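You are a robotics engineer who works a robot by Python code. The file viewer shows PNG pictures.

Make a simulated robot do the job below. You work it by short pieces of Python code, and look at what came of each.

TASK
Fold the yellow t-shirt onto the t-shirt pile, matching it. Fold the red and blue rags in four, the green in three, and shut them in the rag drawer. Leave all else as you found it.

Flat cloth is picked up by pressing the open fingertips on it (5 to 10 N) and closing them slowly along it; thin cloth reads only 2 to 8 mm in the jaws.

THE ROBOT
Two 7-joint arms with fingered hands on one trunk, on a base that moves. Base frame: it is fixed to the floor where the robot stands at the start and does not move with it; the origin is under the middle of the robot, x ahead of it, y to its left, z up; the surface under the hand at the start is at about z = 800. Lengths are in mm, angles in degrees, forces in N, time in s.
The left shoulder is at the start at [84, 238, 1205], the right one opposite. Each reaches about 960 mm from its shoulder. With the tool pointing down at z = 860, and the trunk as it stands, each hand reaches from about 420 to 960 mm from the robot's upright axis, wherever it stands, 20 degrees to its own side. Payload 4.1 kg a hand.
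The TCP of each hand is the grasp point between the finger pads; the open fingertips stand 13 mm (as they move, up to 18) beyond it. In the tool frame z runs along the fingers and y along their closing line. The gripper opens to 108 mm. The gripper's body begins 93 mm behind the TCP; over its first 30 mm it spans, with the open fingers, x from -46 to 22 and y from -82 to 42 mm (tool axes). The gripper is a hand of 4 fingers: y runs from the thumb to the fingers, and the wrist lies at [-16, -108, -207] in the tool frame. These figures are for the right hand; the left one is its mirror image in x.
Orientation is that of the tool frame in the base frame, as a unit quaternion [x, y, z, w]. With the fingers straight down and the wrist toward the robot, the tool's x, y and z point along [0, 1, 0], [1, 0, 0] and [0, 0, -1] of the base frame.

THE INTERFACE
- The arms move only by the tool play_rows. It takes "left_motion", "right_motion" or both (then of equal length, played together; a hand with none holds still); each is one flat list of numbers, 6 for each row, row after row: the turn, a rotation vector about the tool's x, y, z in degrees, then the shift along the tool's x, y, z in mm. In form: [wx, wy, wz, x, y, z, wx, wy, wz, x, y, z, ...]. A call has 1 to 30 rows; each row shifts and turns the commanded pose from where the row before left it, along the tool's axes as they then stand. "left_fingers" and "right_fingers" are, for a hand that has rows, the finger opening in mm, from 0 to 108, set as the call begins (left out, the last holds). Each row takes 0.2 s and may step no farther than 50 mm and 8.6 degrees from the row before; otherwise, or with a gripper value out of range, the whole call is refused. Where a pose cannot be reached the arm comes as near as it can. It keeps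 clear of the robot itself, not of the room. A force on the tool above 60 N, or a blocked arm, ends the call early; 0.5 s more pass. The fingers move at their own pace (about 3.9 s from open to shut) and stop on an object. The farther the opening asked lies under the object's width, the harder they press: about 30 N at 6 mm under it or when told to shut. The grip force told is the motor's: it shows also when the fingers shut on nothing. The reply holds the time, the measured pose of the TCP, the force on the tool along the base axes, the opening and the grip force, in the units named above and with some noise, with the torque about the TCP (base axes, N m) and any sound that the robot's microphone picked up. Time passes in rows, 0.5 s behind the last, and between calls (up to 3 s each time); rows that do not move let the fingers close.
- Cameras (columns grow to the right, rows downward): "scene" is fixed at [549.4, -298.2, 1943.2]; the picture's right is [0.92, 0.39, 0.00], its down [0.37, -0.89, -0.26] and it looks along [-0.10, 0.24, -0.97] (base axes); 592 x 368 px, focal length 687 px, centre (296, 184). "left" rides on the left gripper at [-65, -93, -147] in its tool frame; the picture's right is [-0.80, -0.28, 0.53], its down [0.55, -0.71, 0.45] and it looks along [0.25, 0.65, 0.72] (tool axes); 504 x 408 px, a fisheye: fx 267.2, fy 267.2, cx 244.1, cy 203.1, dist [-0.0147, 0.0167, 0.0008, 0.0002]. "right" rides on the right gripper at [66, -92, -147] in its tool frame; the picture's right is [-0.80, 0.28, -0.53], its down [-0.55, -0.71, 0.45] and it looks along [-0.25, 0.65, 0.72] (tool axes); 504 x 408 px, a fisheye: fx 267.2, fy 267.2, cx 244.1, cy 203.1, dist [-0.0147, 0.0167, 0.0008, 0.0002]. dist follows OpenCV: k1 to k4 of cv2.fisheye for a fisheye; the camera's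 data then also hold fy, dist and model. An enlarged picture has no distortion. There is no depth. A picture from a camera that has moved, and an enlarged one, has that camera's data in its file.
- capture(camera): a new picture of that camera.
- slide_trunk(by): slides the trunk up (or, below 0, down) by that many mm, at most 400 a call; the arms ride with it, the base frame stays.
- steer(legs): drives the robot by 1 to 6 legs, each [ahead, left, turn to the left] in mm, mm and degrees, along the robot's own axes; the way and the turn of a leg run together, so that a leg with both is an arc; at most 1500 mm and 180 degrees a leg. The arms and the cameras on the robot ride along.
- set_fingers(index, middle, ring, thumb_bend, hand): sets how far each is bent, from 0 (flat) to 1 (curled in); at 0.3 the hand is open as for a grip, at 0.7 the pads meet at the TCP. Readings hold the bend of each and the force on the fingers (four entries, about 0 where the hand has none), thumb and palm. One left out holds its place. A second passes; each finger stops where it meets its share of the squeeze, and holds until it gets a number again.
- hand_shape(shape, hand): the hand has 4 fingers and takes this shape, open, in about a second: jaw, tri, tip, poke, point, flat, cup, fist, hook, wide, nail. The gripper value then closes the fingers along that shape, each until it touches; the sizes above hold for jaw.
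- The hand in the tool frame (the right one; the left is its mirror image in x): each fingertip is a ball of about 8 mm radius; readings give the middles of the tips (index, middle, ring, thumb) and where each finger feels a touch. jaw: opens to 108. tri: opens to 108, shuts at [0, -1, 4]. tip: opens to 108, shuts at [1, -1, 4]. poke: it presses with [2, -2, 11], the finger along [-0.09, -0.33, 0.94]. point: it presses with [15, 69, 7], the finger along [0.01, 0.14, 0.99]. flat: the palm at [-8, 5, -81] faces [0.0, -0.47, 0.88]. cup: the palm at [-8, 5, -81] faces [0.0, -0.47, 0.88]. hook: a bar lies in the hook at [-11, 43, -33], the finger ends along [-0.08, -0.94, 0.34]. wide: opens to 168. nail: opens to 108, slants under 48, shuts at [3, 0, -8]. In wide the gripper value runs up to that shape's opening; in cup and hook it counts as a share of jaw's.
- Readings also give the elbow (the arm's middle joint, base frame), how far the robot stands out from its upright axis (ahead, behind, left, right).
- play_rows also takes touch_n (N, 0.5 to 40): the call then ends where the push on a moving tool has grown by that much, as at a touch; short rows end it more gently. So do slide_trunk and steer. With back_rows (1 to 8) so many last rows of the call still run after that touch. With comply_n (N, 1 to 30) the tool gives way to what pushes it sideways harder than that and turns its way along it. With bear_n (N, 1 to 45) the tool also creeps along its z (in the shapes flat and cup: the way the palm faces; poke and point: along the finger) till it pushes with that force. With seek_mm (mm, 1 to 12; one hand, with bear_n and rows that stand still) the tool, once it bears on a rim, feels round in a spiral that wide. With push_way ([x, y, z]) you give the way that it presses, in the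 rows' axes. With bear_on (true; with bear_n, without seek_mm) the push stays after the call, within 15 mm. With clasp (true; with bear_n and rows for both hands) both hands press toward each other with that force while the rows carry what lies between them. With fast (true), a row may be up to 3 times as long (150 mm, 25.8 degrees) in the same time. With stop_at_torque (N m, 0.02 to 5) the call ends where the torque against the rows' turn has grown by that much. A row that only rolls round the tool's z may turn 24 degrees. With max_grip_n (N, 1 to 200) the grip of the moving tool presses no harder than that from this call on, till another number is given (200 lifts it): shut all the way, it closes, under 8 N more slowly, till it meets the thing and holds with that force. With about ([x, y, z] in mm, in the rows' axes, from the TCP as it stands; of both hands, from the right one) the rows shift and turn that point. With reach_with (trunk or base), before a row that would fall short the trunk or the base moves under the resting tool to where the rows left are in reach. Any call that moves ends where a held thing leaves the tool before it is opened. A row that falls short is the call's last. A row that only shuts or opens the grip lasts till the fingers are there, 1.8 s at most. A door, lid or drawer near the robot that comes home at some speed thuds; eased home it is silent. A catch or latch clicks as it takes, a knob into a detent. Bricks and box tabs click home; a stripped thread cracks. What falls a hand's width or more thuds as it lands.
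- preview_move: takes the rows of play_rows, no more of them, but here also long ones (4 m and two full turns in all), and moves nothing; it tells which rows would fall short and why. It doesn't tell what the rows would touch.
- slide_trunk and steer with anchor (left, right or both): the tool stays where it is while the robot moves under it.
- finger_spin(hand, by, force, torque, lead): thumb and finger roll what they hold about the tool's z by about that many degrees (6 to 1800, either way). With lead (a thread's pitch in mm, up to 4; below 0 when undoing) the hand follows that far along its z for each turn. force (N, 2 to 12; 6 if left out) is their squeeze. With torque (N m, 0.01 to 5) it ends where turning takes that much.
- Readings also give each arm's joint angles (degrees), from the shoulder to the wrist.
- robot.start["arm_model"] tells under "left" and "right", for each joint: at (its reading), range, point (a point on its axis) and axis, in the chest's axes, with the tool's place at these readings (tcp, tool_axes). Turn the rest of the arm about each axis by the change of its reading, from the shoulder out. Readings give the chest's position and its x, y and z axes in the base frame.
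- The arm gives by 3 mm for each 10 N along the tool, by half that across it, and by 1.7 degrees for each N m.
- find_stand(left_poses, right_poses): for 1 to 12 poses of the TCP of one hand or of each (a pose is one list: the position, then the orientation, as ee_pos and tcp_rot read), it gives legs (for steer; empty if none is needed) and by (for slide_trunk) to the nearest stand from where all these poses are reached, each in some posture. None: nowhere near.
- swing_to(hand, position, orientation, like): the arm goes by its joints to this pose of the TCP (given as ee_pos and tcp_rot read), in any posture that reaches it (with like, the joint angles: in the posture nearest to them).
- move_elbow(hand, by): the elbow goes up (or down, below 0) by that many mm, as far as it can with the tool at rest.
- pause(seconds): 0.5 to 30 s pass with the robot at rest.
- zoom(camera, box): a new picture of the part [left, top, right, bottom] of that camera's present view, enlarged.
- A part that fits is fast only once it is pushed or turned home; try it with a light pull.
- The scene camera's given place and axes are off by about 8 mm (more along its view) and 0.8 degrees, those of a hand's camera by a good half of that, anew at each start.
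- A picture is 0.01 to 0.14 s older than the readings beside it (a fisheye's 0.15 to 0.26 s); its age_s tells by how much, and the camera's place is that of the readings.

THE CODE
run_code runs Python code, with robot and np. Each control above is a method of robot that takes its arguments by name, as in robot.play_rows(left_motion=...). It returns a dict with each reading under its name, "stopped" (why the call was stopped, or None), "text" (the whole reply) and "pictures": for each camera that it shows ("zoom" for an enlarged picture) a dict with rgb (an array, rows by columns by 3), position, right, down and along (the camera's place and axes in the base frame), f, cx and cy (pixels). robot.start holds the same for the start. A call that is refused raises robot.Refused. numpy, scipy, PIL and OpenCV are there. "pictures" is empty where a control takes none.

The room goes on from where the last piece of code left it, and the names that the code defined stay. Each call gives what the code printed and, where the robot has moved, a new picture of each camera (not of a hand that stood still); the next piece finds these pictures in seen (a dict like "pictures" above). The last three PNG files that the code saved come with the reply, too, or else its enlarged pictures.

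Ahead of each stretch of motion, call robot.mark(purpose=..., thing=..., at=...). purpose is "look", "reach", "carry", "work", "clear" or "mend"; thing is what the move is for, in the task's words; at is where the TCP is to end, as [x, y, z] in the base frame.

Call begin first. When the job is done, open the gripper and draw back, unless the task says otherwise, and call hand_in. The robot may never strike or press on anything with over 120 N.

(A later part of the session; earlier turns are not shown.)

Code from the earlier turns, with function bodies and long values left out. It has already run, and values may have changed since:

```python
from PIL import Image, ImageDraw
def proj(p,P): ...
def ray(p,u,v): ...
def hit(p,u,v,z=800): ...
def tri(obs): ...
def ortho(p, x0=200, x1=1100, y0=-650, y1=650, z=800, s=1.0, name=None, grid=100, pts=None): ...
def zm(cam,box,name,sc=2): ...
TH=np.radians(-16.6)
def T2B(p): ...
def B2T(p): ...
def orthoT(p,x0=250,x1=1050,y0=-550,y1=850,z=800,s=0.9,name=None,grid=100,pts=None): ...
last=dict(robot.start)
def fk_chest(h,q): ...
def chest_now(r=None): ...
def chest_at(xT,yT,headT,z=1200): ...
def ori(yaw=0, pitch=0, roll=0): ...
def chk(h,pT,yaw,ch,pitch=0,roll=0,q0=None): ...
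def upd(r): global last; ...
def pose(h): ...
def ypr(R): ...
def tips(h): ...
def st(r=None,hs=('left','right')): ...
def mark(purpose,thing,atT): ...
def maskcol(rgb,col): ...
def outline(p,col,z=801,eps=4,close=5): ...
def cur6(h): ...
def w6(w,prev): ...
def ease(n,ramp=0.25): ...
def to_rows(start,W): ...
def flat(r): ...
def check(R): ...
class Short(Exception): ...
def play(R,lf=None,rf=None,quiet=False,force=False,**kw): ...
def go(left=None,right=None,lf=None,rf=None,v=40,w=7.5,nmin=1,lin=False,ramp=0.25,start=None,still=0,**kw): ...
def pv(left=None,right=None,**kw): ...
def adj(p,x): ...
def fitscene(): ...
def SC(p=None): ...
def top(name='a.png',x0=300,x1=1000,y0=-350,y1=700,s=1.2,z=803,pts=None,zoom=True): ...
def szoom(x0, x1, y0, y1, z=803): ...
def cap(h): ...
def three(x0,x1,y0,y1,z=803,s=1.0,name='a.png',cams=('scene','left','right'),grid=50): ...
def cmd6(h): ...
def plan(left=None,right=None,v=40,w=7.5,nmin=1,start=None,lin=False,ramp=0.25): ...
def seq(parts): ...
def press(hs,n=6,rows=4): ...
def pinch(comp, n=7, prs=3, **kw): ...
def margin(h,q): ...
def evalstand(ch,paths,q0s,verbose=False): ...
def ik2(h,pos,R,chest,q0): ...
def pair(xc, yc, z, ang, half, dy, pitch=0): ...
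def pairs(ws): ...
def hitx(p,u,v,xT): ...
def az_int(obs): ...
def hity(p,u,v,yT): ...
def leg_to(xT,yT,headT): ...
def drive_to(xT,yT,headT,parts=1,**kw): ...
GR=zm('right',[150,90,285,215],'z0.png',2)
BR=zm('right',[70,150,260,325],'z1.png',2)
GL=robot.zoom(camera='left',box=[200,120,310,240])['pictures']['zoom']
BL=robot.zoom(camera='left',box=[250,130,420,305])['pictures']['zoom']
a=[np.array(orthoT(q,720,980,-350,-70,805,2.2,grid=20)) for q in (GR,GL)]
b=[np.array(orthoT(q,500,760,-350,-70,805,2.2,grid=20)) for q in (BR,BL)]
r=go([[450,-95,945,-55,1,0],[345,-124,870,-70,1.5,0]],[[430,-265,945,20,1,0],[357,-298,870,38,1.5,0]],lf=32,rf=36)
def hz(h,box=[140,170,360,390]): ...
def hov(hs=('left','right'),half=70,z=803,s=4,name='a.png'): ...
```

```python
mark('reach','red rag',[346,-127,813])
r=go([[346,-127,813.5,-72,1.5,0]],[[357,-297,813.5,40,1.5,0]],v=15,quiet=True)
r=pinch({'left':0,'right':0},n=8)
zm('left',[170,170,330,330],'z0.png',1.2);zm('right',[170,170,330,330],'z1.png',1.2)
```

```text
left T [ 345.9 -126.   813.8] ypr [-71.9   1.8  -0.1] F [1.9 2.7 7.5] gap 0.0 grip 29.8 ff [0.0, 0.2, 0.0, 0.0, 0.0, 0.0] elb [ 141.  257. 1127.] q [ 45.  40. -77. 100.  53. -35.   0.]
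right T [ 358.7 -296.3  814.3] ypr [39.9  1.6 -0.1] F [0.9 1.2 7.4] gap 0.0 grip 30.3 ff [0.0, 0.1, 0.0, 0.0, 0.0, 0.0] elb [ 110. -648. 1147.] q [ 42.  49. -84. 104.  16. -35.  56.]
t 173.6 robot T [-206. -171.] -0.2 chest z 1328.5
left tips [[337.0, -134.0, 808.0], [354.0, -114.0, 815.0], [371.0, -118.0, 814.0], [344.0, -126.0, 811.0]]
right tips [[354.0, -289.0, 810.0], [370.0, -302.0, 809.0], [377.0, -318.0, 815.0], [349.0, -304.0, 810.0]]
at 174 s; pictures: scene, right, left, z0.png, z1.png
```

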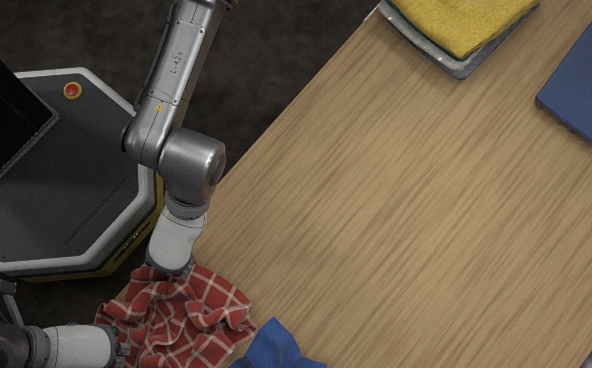

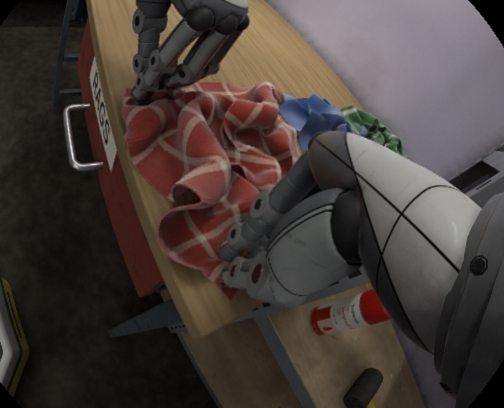

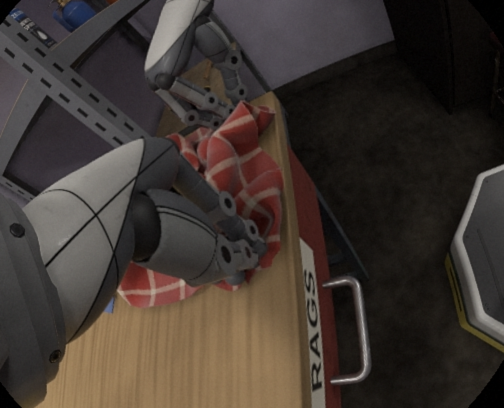

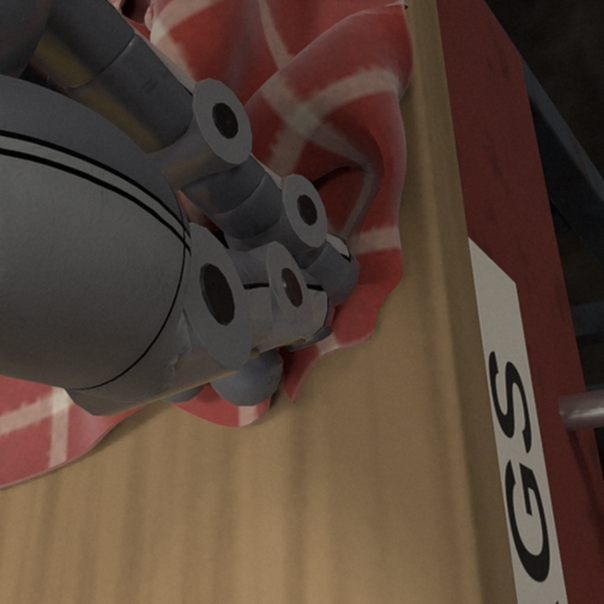

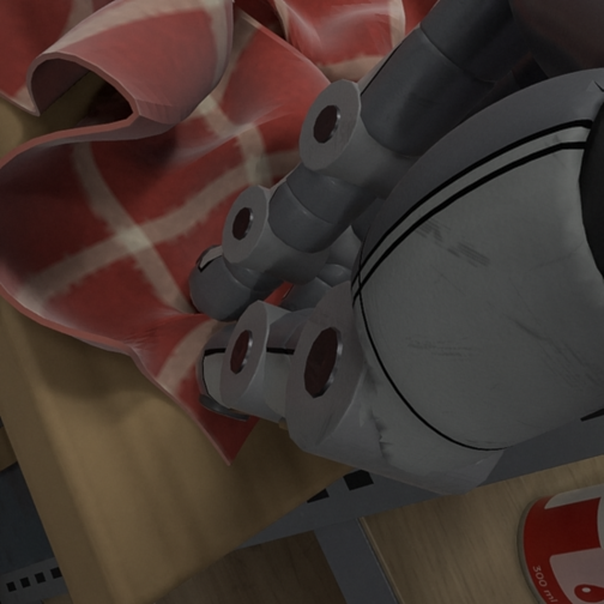

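```python
mark('work','red rag',[342,-115,875])
r=go([[342,-115,875,-68,1.5,0]],[[352,-298,875,42,1.5,0]],v=14)
print(tips('left').round(),tips('right').round())
zm('left',[170,170,330,330],'z0.png',1.2);zm('right',[170,170,330,330],'z1.png',1.2)
```

```text
left T [ 342.2 -115.9  875. ] ypr [-68.4   1.6   0. ] F [0.  0.5 1.6] gap 0.0 grip 3.0 ff [0.1, 0.0, 0.0, 0.0, 0.1, 0.0] elb [ 137.  284. 1147.] q [ 45.  45. -73. 110.  50. -42.   9.]
right T [ 351.9 -298.3  875.1] ypr [41.9  1.6  0.1] F [ 0.8 -0.2  0.7] gap 0.0 grip 29.8 ff [0.0, 0.0, 0.1, 0.1, 0.0, 0.0] elb [ 118. -668. 1190.] q [ 47.  55. -85. 114.  21. -39.  55.]
t 175.3 robot T [-206. -171.] -0.2 chest z 1328.5
[[ 336. -127.  870.]
 [ 350. -111.  874.]
 [ 368. -109.  875.]
 [ 340. -115.  873.]] [[ 347. -291.  871.]
 [ 364. -304.  869.]
 [ 371. -319.  875.]
 [ 342. -306.  870.]]
at 176 s; pictures: scene, right, left, z0.png, z1.png
```

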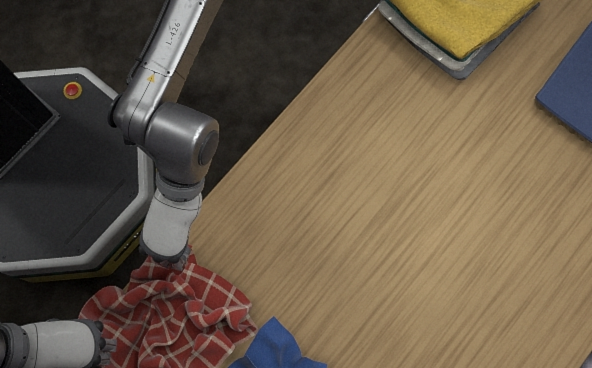

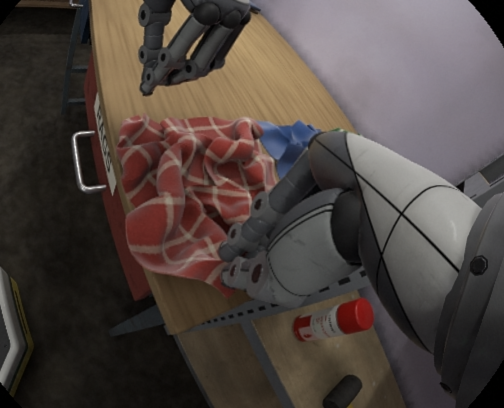

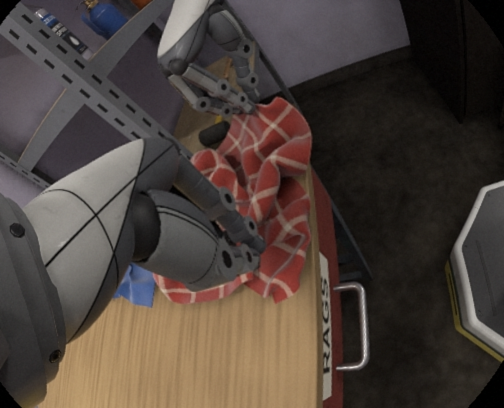

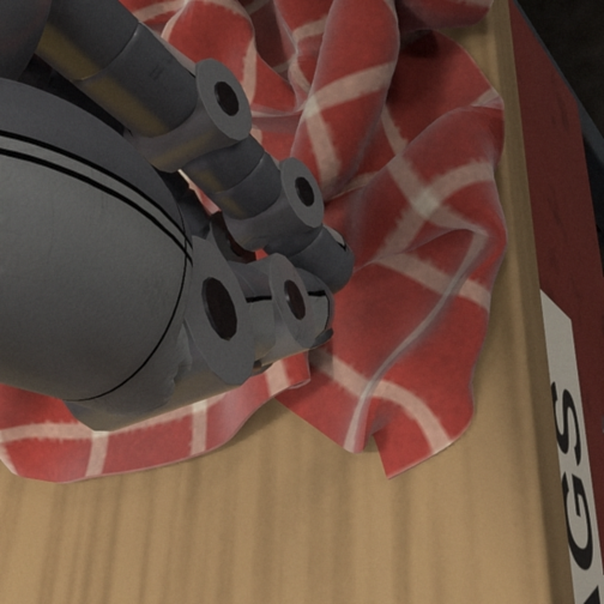

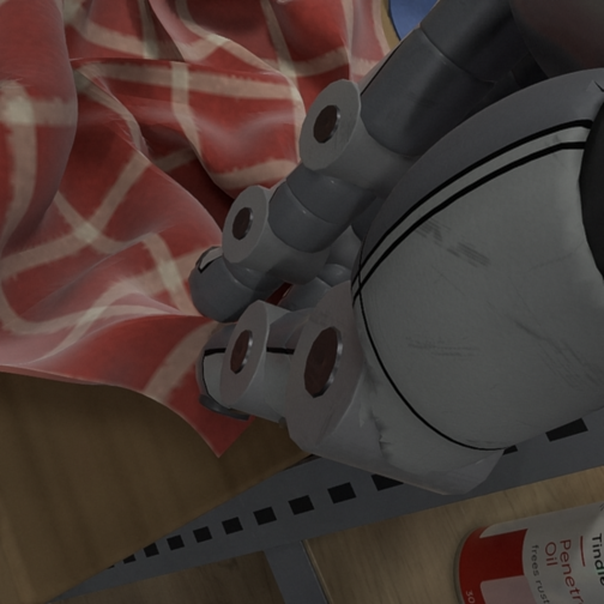

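```python
mark('mend','red rag',[350,-118,860])
r=go([[348,-116,862,-62,1.5,0]],lf=42,nmin=5)
a=[np.array(orthoT(q,290,430,-200,-60,805,4,grid=20,pts=tips('left'))) for q in (hz('left'),robot.zoom(camera='right',box=[90,80,210,200])['pictures']['zoom'],szoom(310,400,-180,-80))]
Image.fromarray(np.hstack(a)).save('a.png')
zm('left',[220,220,350,350],'z0.png',1.6)
```

```text
left T [ 347.6 -116.   861.7] ypr [-61.6   1.2   0.1] F [0.9 1.1 0.1] gap 42.4 grip 0.0 ff [0.1, 0.0, 0.0, 0.1, 0.1, 0.0] elb [ 124.  277. 1124.] q [ 42.  42. -71. 109.  42. -44.  16.]
t 177.0 robot T [-206. -171.] -0.2 chest z 1328.5
at 177 s; pictures: scene, left, a.png, z0.png
```

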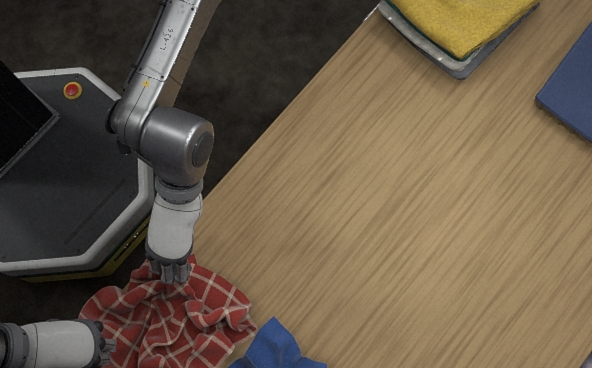

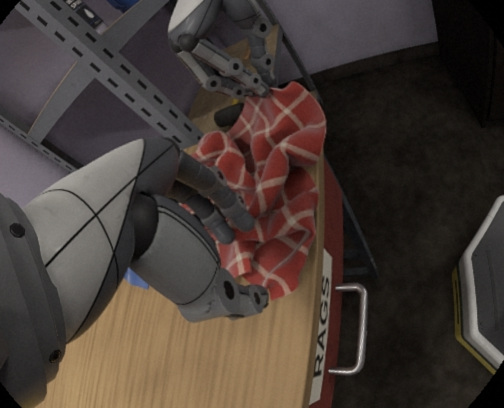

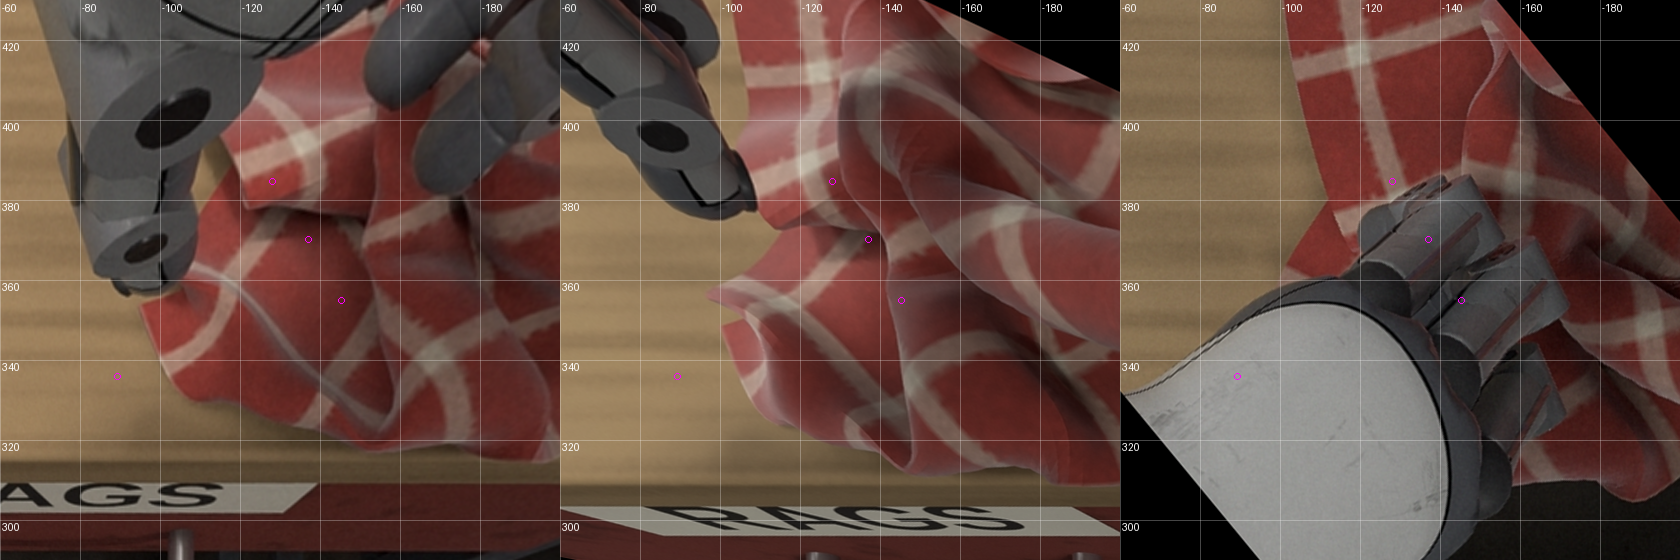

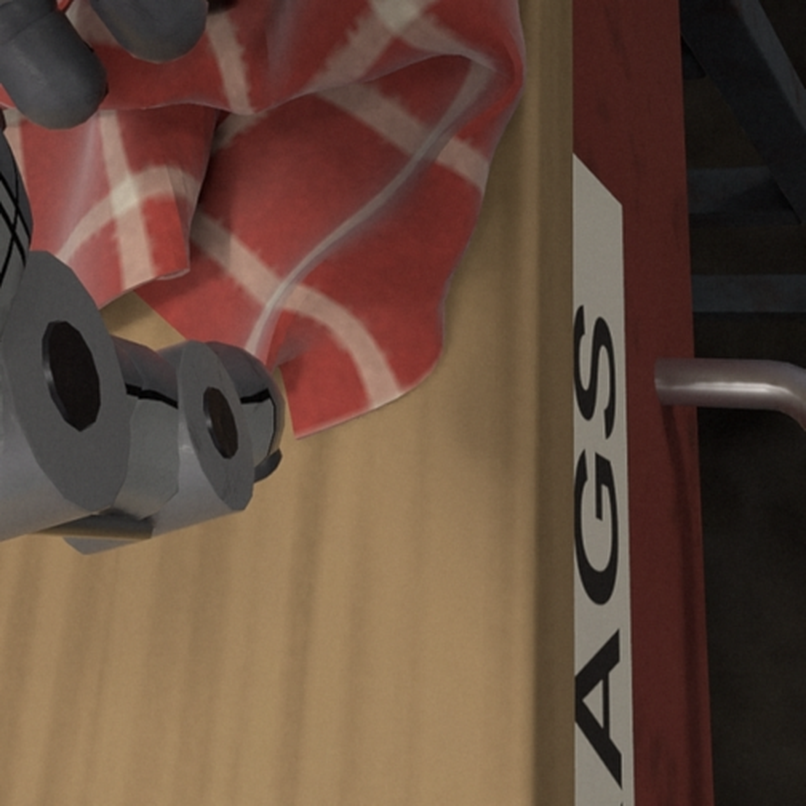

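```python
def tcp_for(h,tipT,yaw,pitch=0,roll=0,which=3,tip=None):
    t=np.array(last[h+'_fingertips'][which]) if tip is None else np.array(tip)
    return list(np.array(tipT,float)-B2T(ori(yaw,pitch,roll)@t))+[yaw,pitch,roll]
a=tcp_for('left',[346,-108,809.5],-66,24)
mark('mend','red rag',[a[0]+6,a[1]+62,a[2]])
go([tcp_for('left',[345,-104,835],-65,20),a],v=14,w=6,quiet=True)
press(['left'],4,3)
c=cmd6('left')
R,W=plan([[c[0]+6,c[1]+62,c[2]]],v=12); r=play(R,bear_n=4)
print(tips('left').round())
a=[np.array(orthoT(q,290,450,-170,-10,805,3.4,grid=20,pts=tips('left'))) for q in (hz('left'),robot.zoom(camera='right',box=[80,50,210,200])['pictures']['zoom'],szoom(310,420,-160,-30))]
Image.fromarray(np.hstack(a)).save('a.png')
```

```text
left T [ 354.4 -131.7  824.8] ypr [-65.9  24.    0.1] F [ 2.6 -1.   4.3] gap 43.2 grip 0.1 ff [0.1, 0.1, 0.0, 0.0, 0.1, 0.0] elb [  86.  286. 1095.] q [ 34.  43. -73. 100.  46. -11.   1.]
t 180.0 robot T [-206. -171.] -0.2 chest z 1328.5
left T [362.1 -74.6 823. ] ypr [-65.9  24.    0.1] F [ 0.9 -3.1 14.6] gap 42.4 grip 0.0 ff [0.1, 0.1, 0.0, 0.1, 3.0, 0.0] elb [ 103.  318. 1146.] q [ 41.  50. -83.  99.  53.   0.   0.]
t 181.9 robot T [-206. -171.] -0.2 chest z 1328.6
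[[ 367. -104.  831.]
 [ 383.  -97.  831.]
 [ 397.  -87.  835.]
 [ 354.  -53.  811.]]
at 182 s; pictures: scene, left, a.png
```

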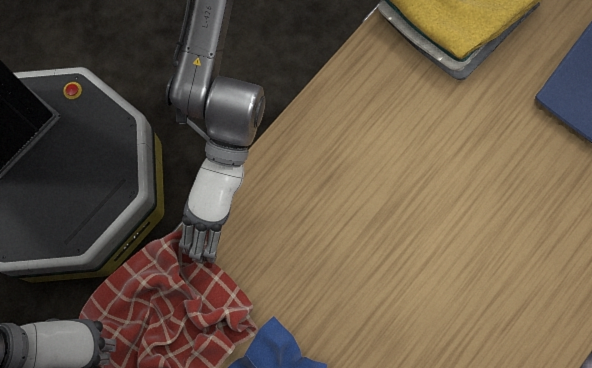

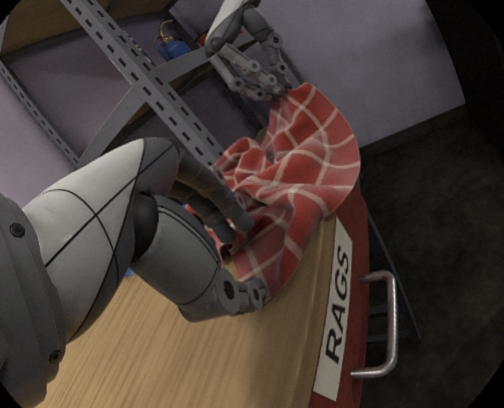

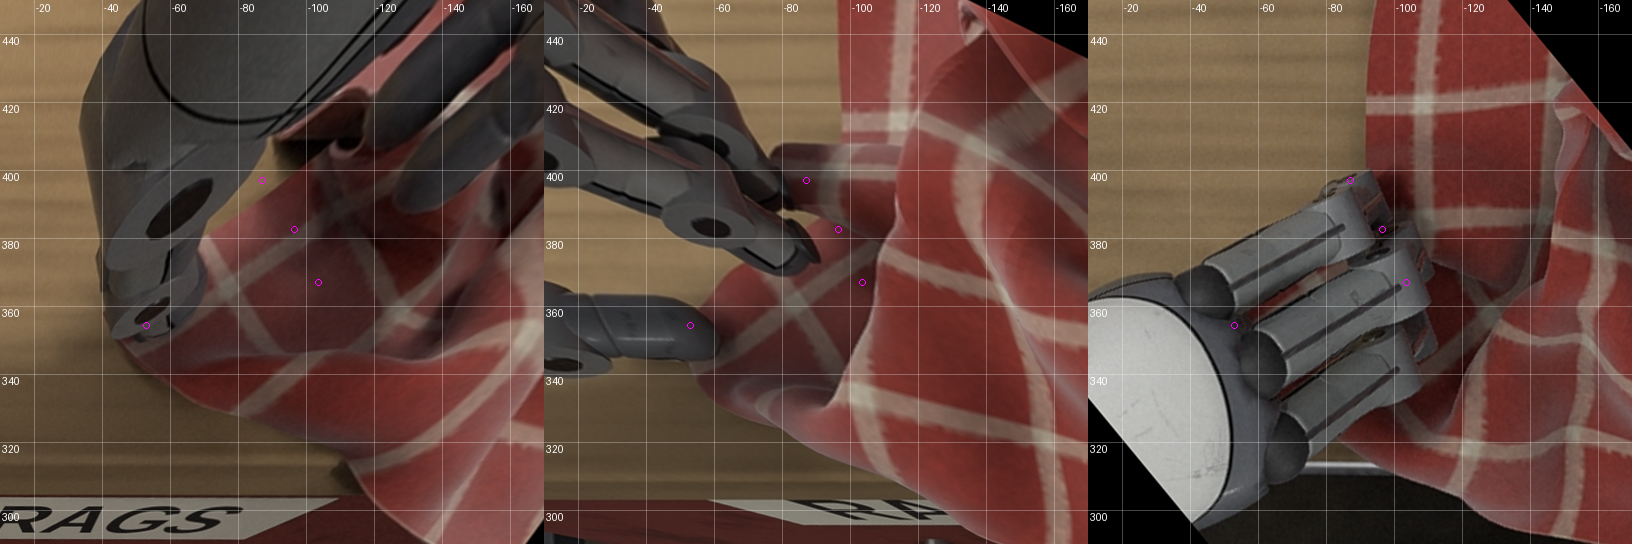

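```python
t=tips('left')[3]
ws=[tcp_for('left',[t[0],t[1],810],-66-26*s,24-20*s*s) for s in (0.33,0.66,1)]
mark('mend','red rag',ws[-1][:3])
c=cur6('left'); c[2]-=4
go(ws,v=12,w=6,start={'left':c})
print(tips('left').round())
r=pinch({'left':0},n=7)
zm('left',[170,170,330,330],'z0.png',1.4)
```

```text
left T [351.5 -77.4 813.4] ypr [-92.2   4.1   0.1] F [1.2 1.1 6.8] gap 24.0 grip 0.8 ff [0.0, 0.1, 0.1, 0.0, 0.0, 0.1] elb [ 244.  192. 1298.] q [  80.   37. -135.   90.   46.   18.   23.]
t 184.1 robot T [-206. -171.] -0.2 chest z 1328.6
[[342. -97. 810.]
 [360. -97. 810.]
 [378. -93. 814.]
 [352. -63. 811.]]
STOPPED: stopped in row 1 (left hand): the held thing left the tool; the commanded pose is now the measured one
  > stopped in row 1 (left hand): the held thing left the tool; the commanded pose is now the measured one
left T [351.3 -76.5 813.6] ypr [-92.2   4.3   0. ] F [1.8 2.2 6.5] gap 0.0 grip 0.1 ff [0.0, 0.1, 0.1, 0.0, 0.0, 0.1] elb [ 244.  194. 1297.] q [  80.   37. -135.   90.   45.   18.   23.]
t 187.0 robot T [-206. -171.] -0.2 chest z 1328.5
left tips [[341.0, -86.0, 808.0], [361.0, -78.0, 810.0], [378.0, -78.0, 814.0], [348.0, -78.0, 814.0]]
at 187 s; pictures: scene, left, z0.png
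```

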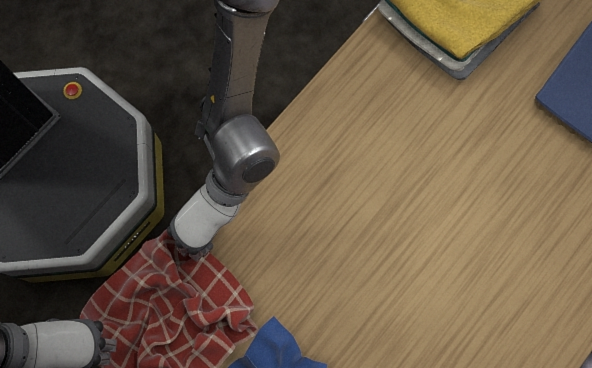

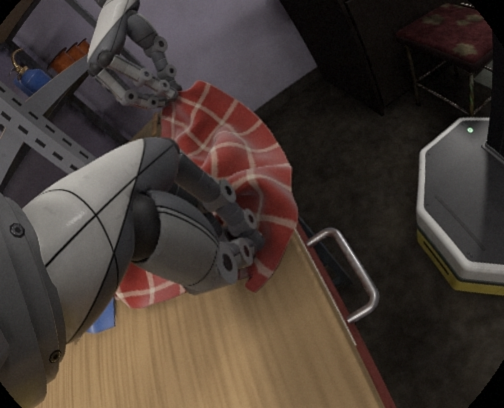

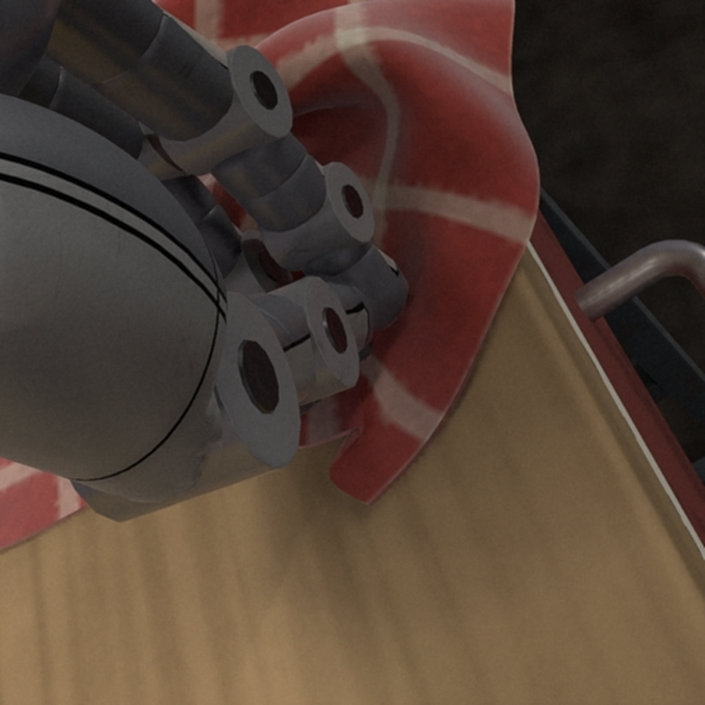

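```python
mark('mend','red rag',[348,-82,848])
r=go([[350,-78,835,-92,4,0],[348,-82,848,-92,3,0]],lf=58,nmin=8,start={'left':cur6('left')})
print(tips('left').round(),last['left_fingertips'])
a=[np.array(orthoT(q,290,450,-170,-10,803,3.4,grid=20,pts=tips('left'))) for q in (hz('left'),robot.zoom(camera='right',box=[80,50,210,200])['pictures']['zoom'],szoom(310,420,-160,-30))]
Image.fromarray(np.hstack(a)).save('a.png')
zm('left',[190,170,350,350],'z0.png',1.6)
```

```text
left T [347.9 -82.2 845.8] ypr [-92.1   3.1  -0.2] F [3.1 0.3 0.8] gap 56.8 grip 0.1 ff [0.1, 0.1, 0.0, 0.0, 0.0, 0.0] elb [ 245.  195. 1328.] q [  84.   38. -135.   96.   45.   15.   25.]
t 189.2 robot T [-206. -171.] -0.2 chest z 1328.5
[[ 338. -118.  844.]
 [ 357. -119.  844.]
 [ 373. -120.  847.]
 [ 353.  -44.  840.]] [[-8.7, 35.8, 3.9], [10.6, 36.0, 4.1], [26.8, 36.8, 0.3], [3.5, -38.3, 3.5]]
at 189 s; pictures: scene, left, a.png, z0.png
```

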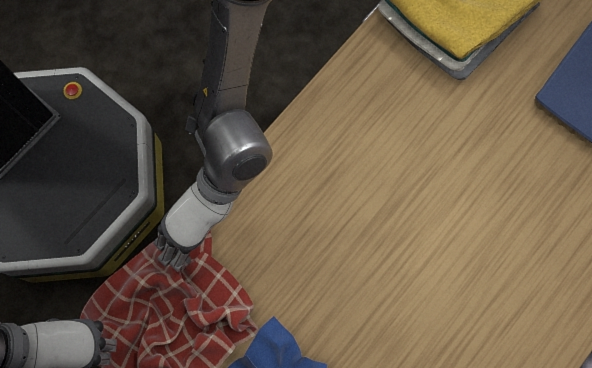

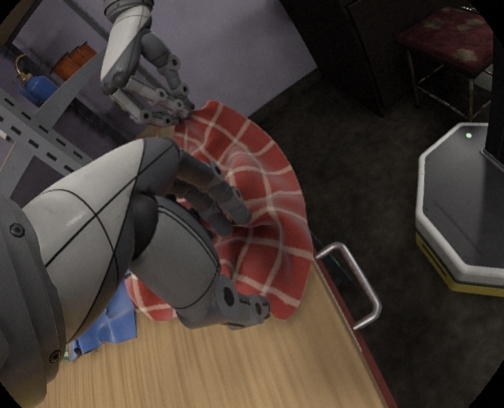

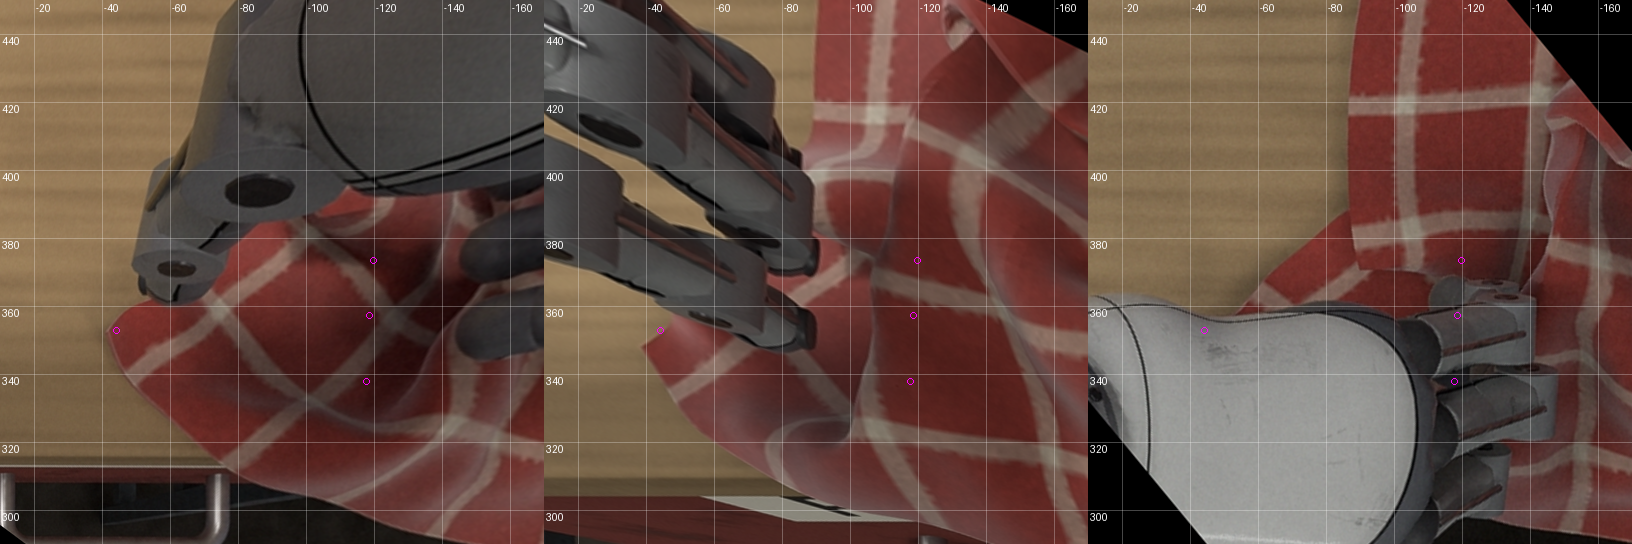

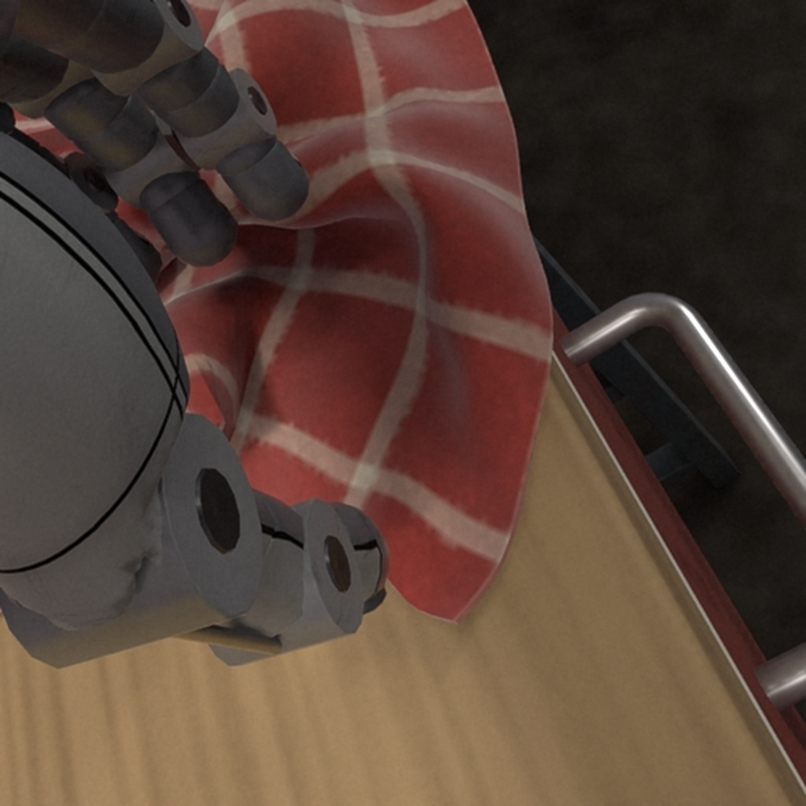

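```python
def pinch2(comp,n=6,prs=3,lean=6,down=1.5):
    hs=list(comp)
    upd(robot.play_rows(**{h+'_motion':[0]*6*prs for h in hs},bear_n=n))
    for h in hs: print('pressed',h,cur6(h).round(1),last[h+'_finger_gap'],last[h+'_wrist_force'][2],tips(h)[:,2].round(1))
    g=max(last[h+'_finger_gap'] for h in hs); k=max(2,int(round(g/28/0.2)))
    a={h+'_motion':[-lean/k,0,0,0,comp[h]/k,down/k]*k+[0]*6*2 for h in hs}
    a.update({h+'_fingers':0 for h in hs})
    r=upd(robot.play_rows(**a,bear_n=n+2)); st(r,hs)
    for h in hs: print(h,'tips',tips(h).round(0).tolist())
    return r
mark('mend','red rag',[346,-88,814])
go([[346,-88,815,-94,3,0]],lf=53,v=12,quiet=True)
r=pinch2({'left':0})
zm('left',[170,170,330,330],'z0.png',1.4)
zm('right',[80,60,210,190],'z1.png',1.4)
```

```text
pressed left [ 3.459e+02 -8.890e+01  8.151e+02 -9.390e+01  2.900e+00  3.000e-01] 53.2 6.8 [812.5 813.2 817.5 810.8]
left T [346.1 -87.9 815.5] ypr [-94.    8.7   0.1] F [1.3 2.4 8.6] gap 0.0 grip 30.0 ff [0.0, 0.1, 0.1, 0.0, 0.0, 0.0] elb [ 240.  198. 1287.] q [  78.   37. -134.   89.   44.   22.   22.]
t 194.5 robot T [-206. -171.] -0.2 chest z 1328.5
left tips [[336.0, -92.0, 811.0], [358.0, -90.0, 811.0], [373.0, -90.0, 815.0], [346.0, -79.0, 810.0]]
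at 195 s; pictures: scene, left, z0.png, z1.png
```

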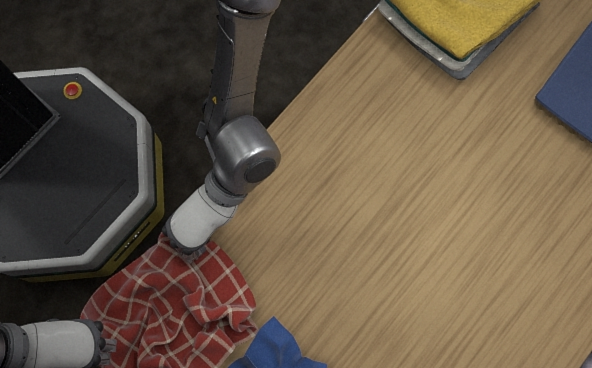

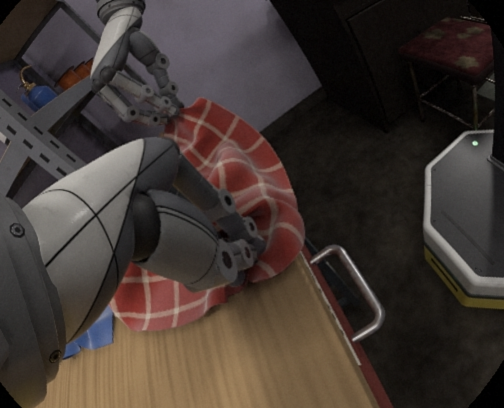

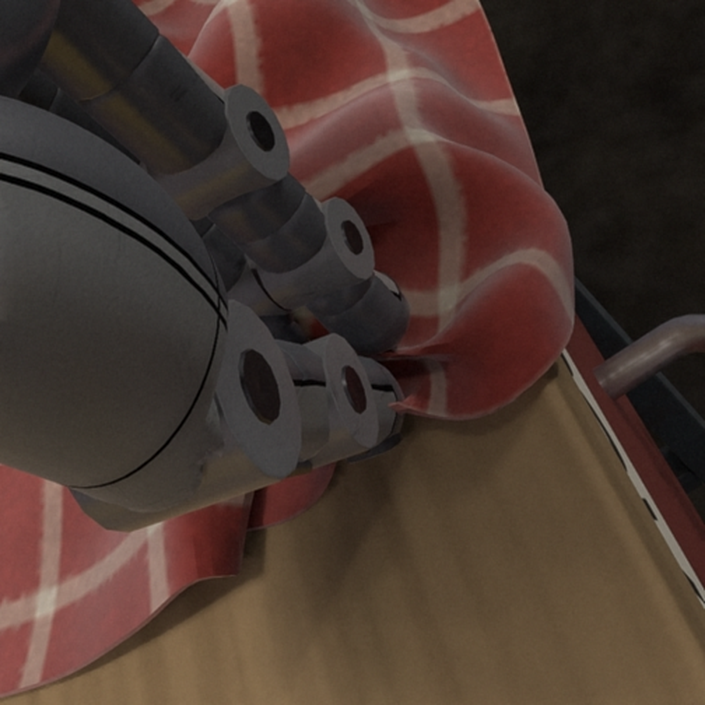

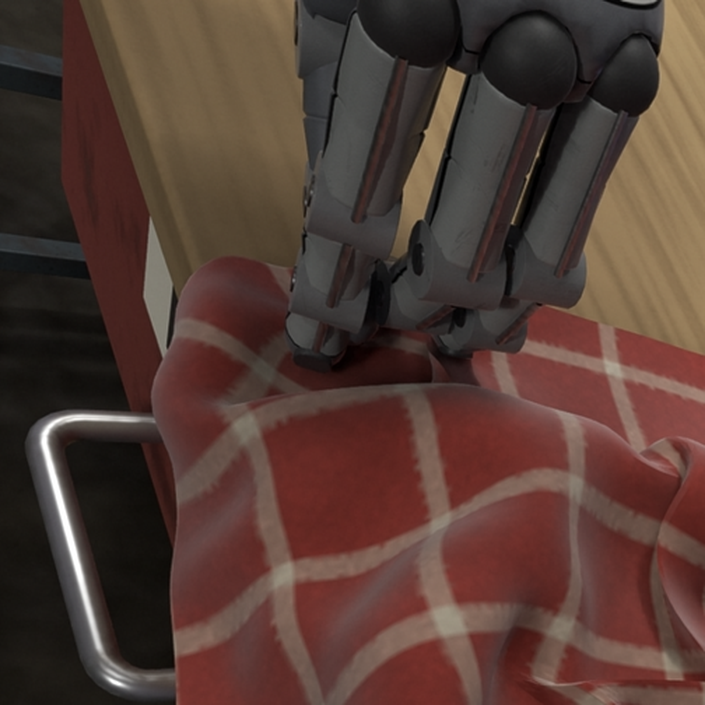

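```python
mark('work','red rag',[340,45,1080])
r=go([[345,-70,880,-82,5,0],[340,45,1080,-55,0,0]],[[350,-285,925,43,1,0],[340,-220,1080,45,0,0]],v=25,w=5)
zm('scene',[90,90,370,368],'z0.png',2)
```

```text
left T [ 339.2   46.  1081.6] ypr [-55.1   0.2  -0.1] F [1.2 0.4 0.3] gap 0.0 grip 3.0 ff [0.0, 0.0, 0.0, 0.0, 0.0, 0.0] elb [  92.  369. 1464.] q [  99.   79. -120.  131.   63.  -19.   31.]
right T [ 339.  -220.2 1080.2] ypr [44.8  0.1  0.2] F [ 1.4  0.7 -0.2] gap 0.0 grip 29.7 ff [0.0, 0.0, 0.0, 0.1, 0.0, 0.0] elb [ 184. -640. 1321.] q [ 72.  57. -82. 132.  46. -56.  58.]
t 199.4 robot T [-206. -171.] -0.2 chest z 1328.7
at 199 s; pictures: scene, right, left, z0.png
```

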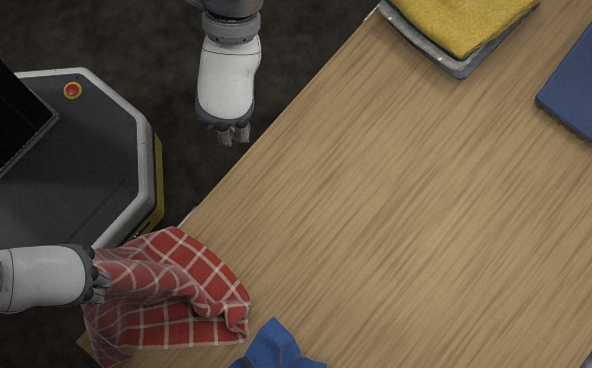

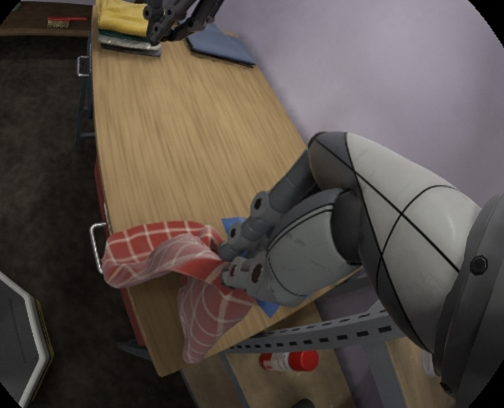

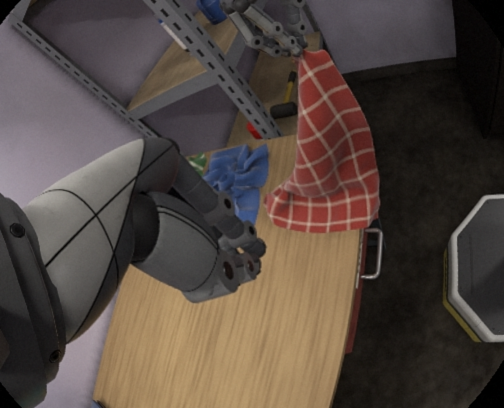

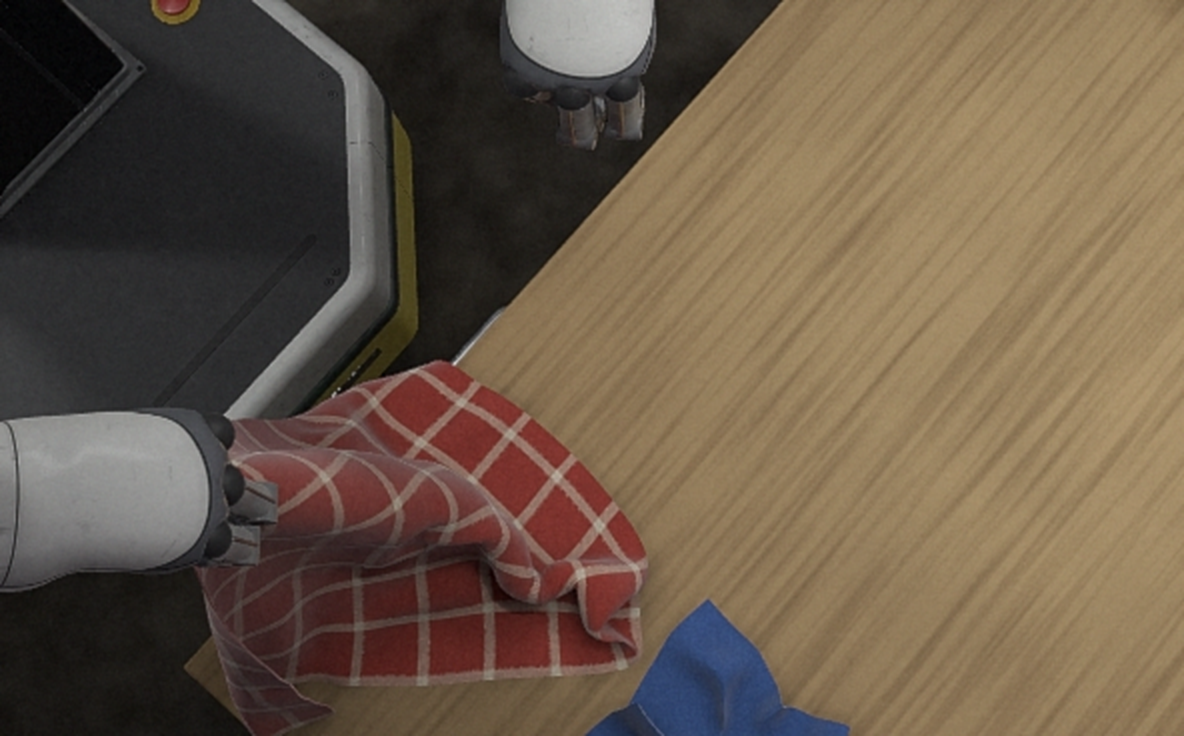

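```python
ZL=zm('left',[250,30,420,290],'z0.png',2); ZR=zm('right',[70,190,290,380],'z1.png',2)
```

```text
at 201 s; pictures: z0.png, z1.png
```

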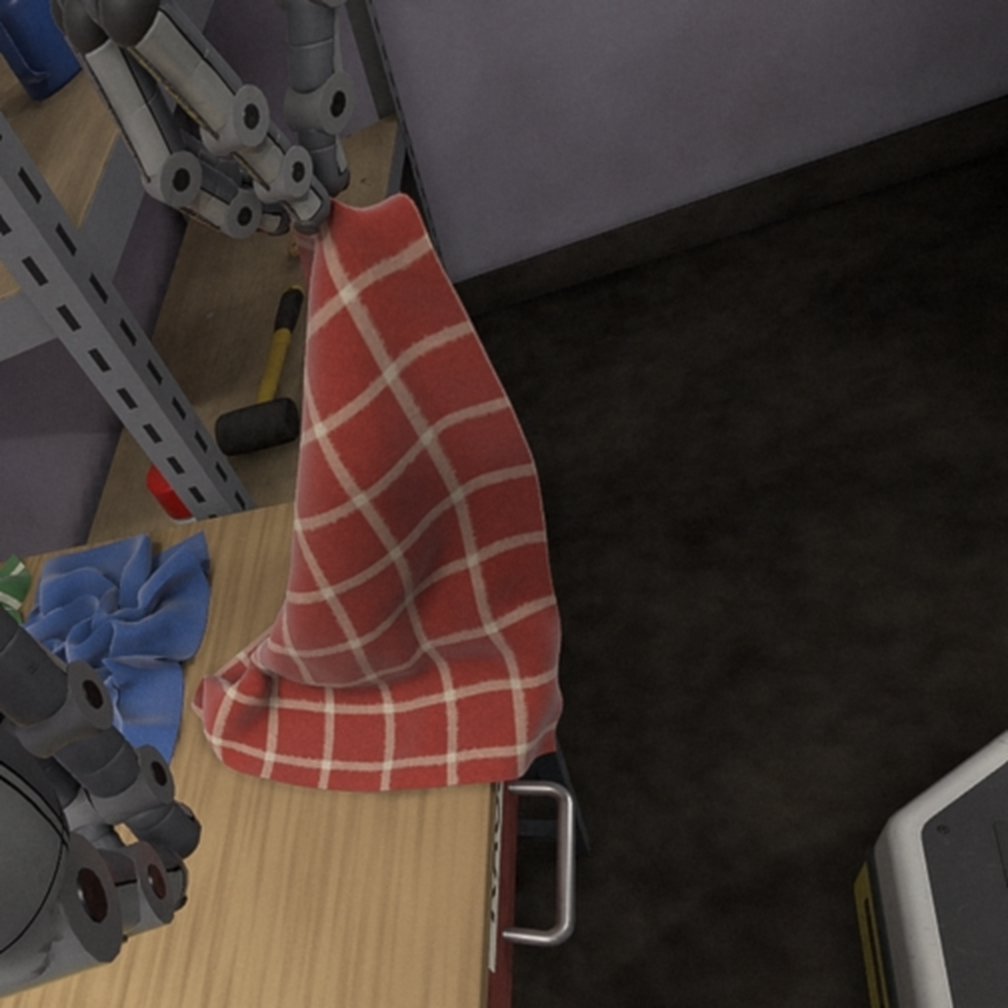

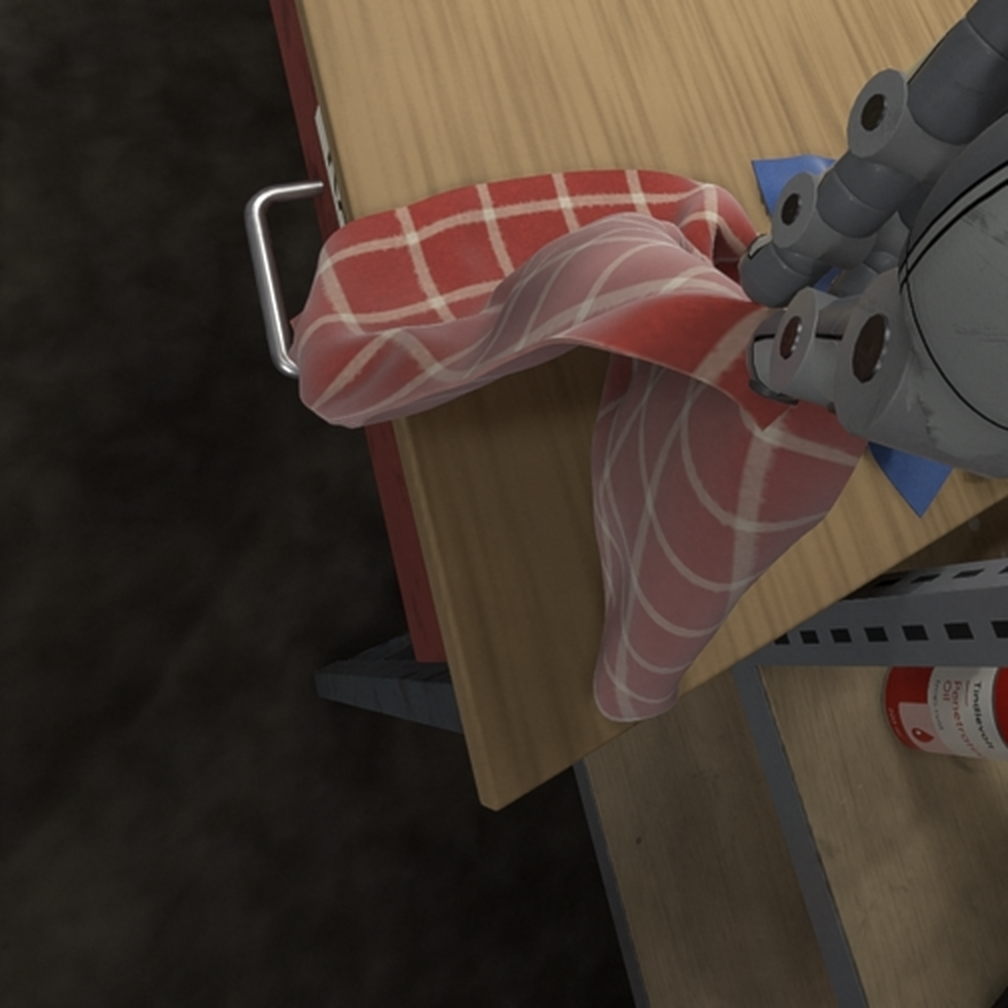

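```python
mark('mend','red rag',[430,-50,1200])
r=go([[320,130,1050,-35,0,-10],[330,230,990,-10,0,-40]],[[350,-180,1170,30,0,0],[430,-50,1200,0,0,0]],lf=85,v=25,w=6)
print(B2T(pose('left')[1].T).round(2))
ZS=SC(zm('scene',[130,130,370,330],'z0.png',2))
```

```text
left T [329.4 229.4 989.8] ypr [ -9.9   0.2 -40. ] F [0.5 1.1 1.6] gap 85.2 grip 0.0 ff [0.0, 0.1, 0.0, 0.1, 0.0, 0.0] elb [ -18.  439. 1355.] q [ 45.  91. -72. 104. 151. -23. -24.]
right T [ 429.6  -48.4 1199. ] ypr [ 0.2  0.2 -0.1] F [ 1.5  0.6 -1.5] gap 0.0 grip 30.2 ff [0.1, 0.1, 0.0, 0.0, 0.0, 0.0] elb [ 265. -407. 1398.] q [ 95.  25. -78. 102.  59. -89.  98.]
t 204.4 robot T [-206. -171.] -0.2 chest z 1328.8
[[ 0.13  0.75 -0.64]
 [ 0.99 -0.17  0.  ]
 [-0.11 -0.63 -0.77]]
at 205 s; pictures: scene, right, left, z0.png
```

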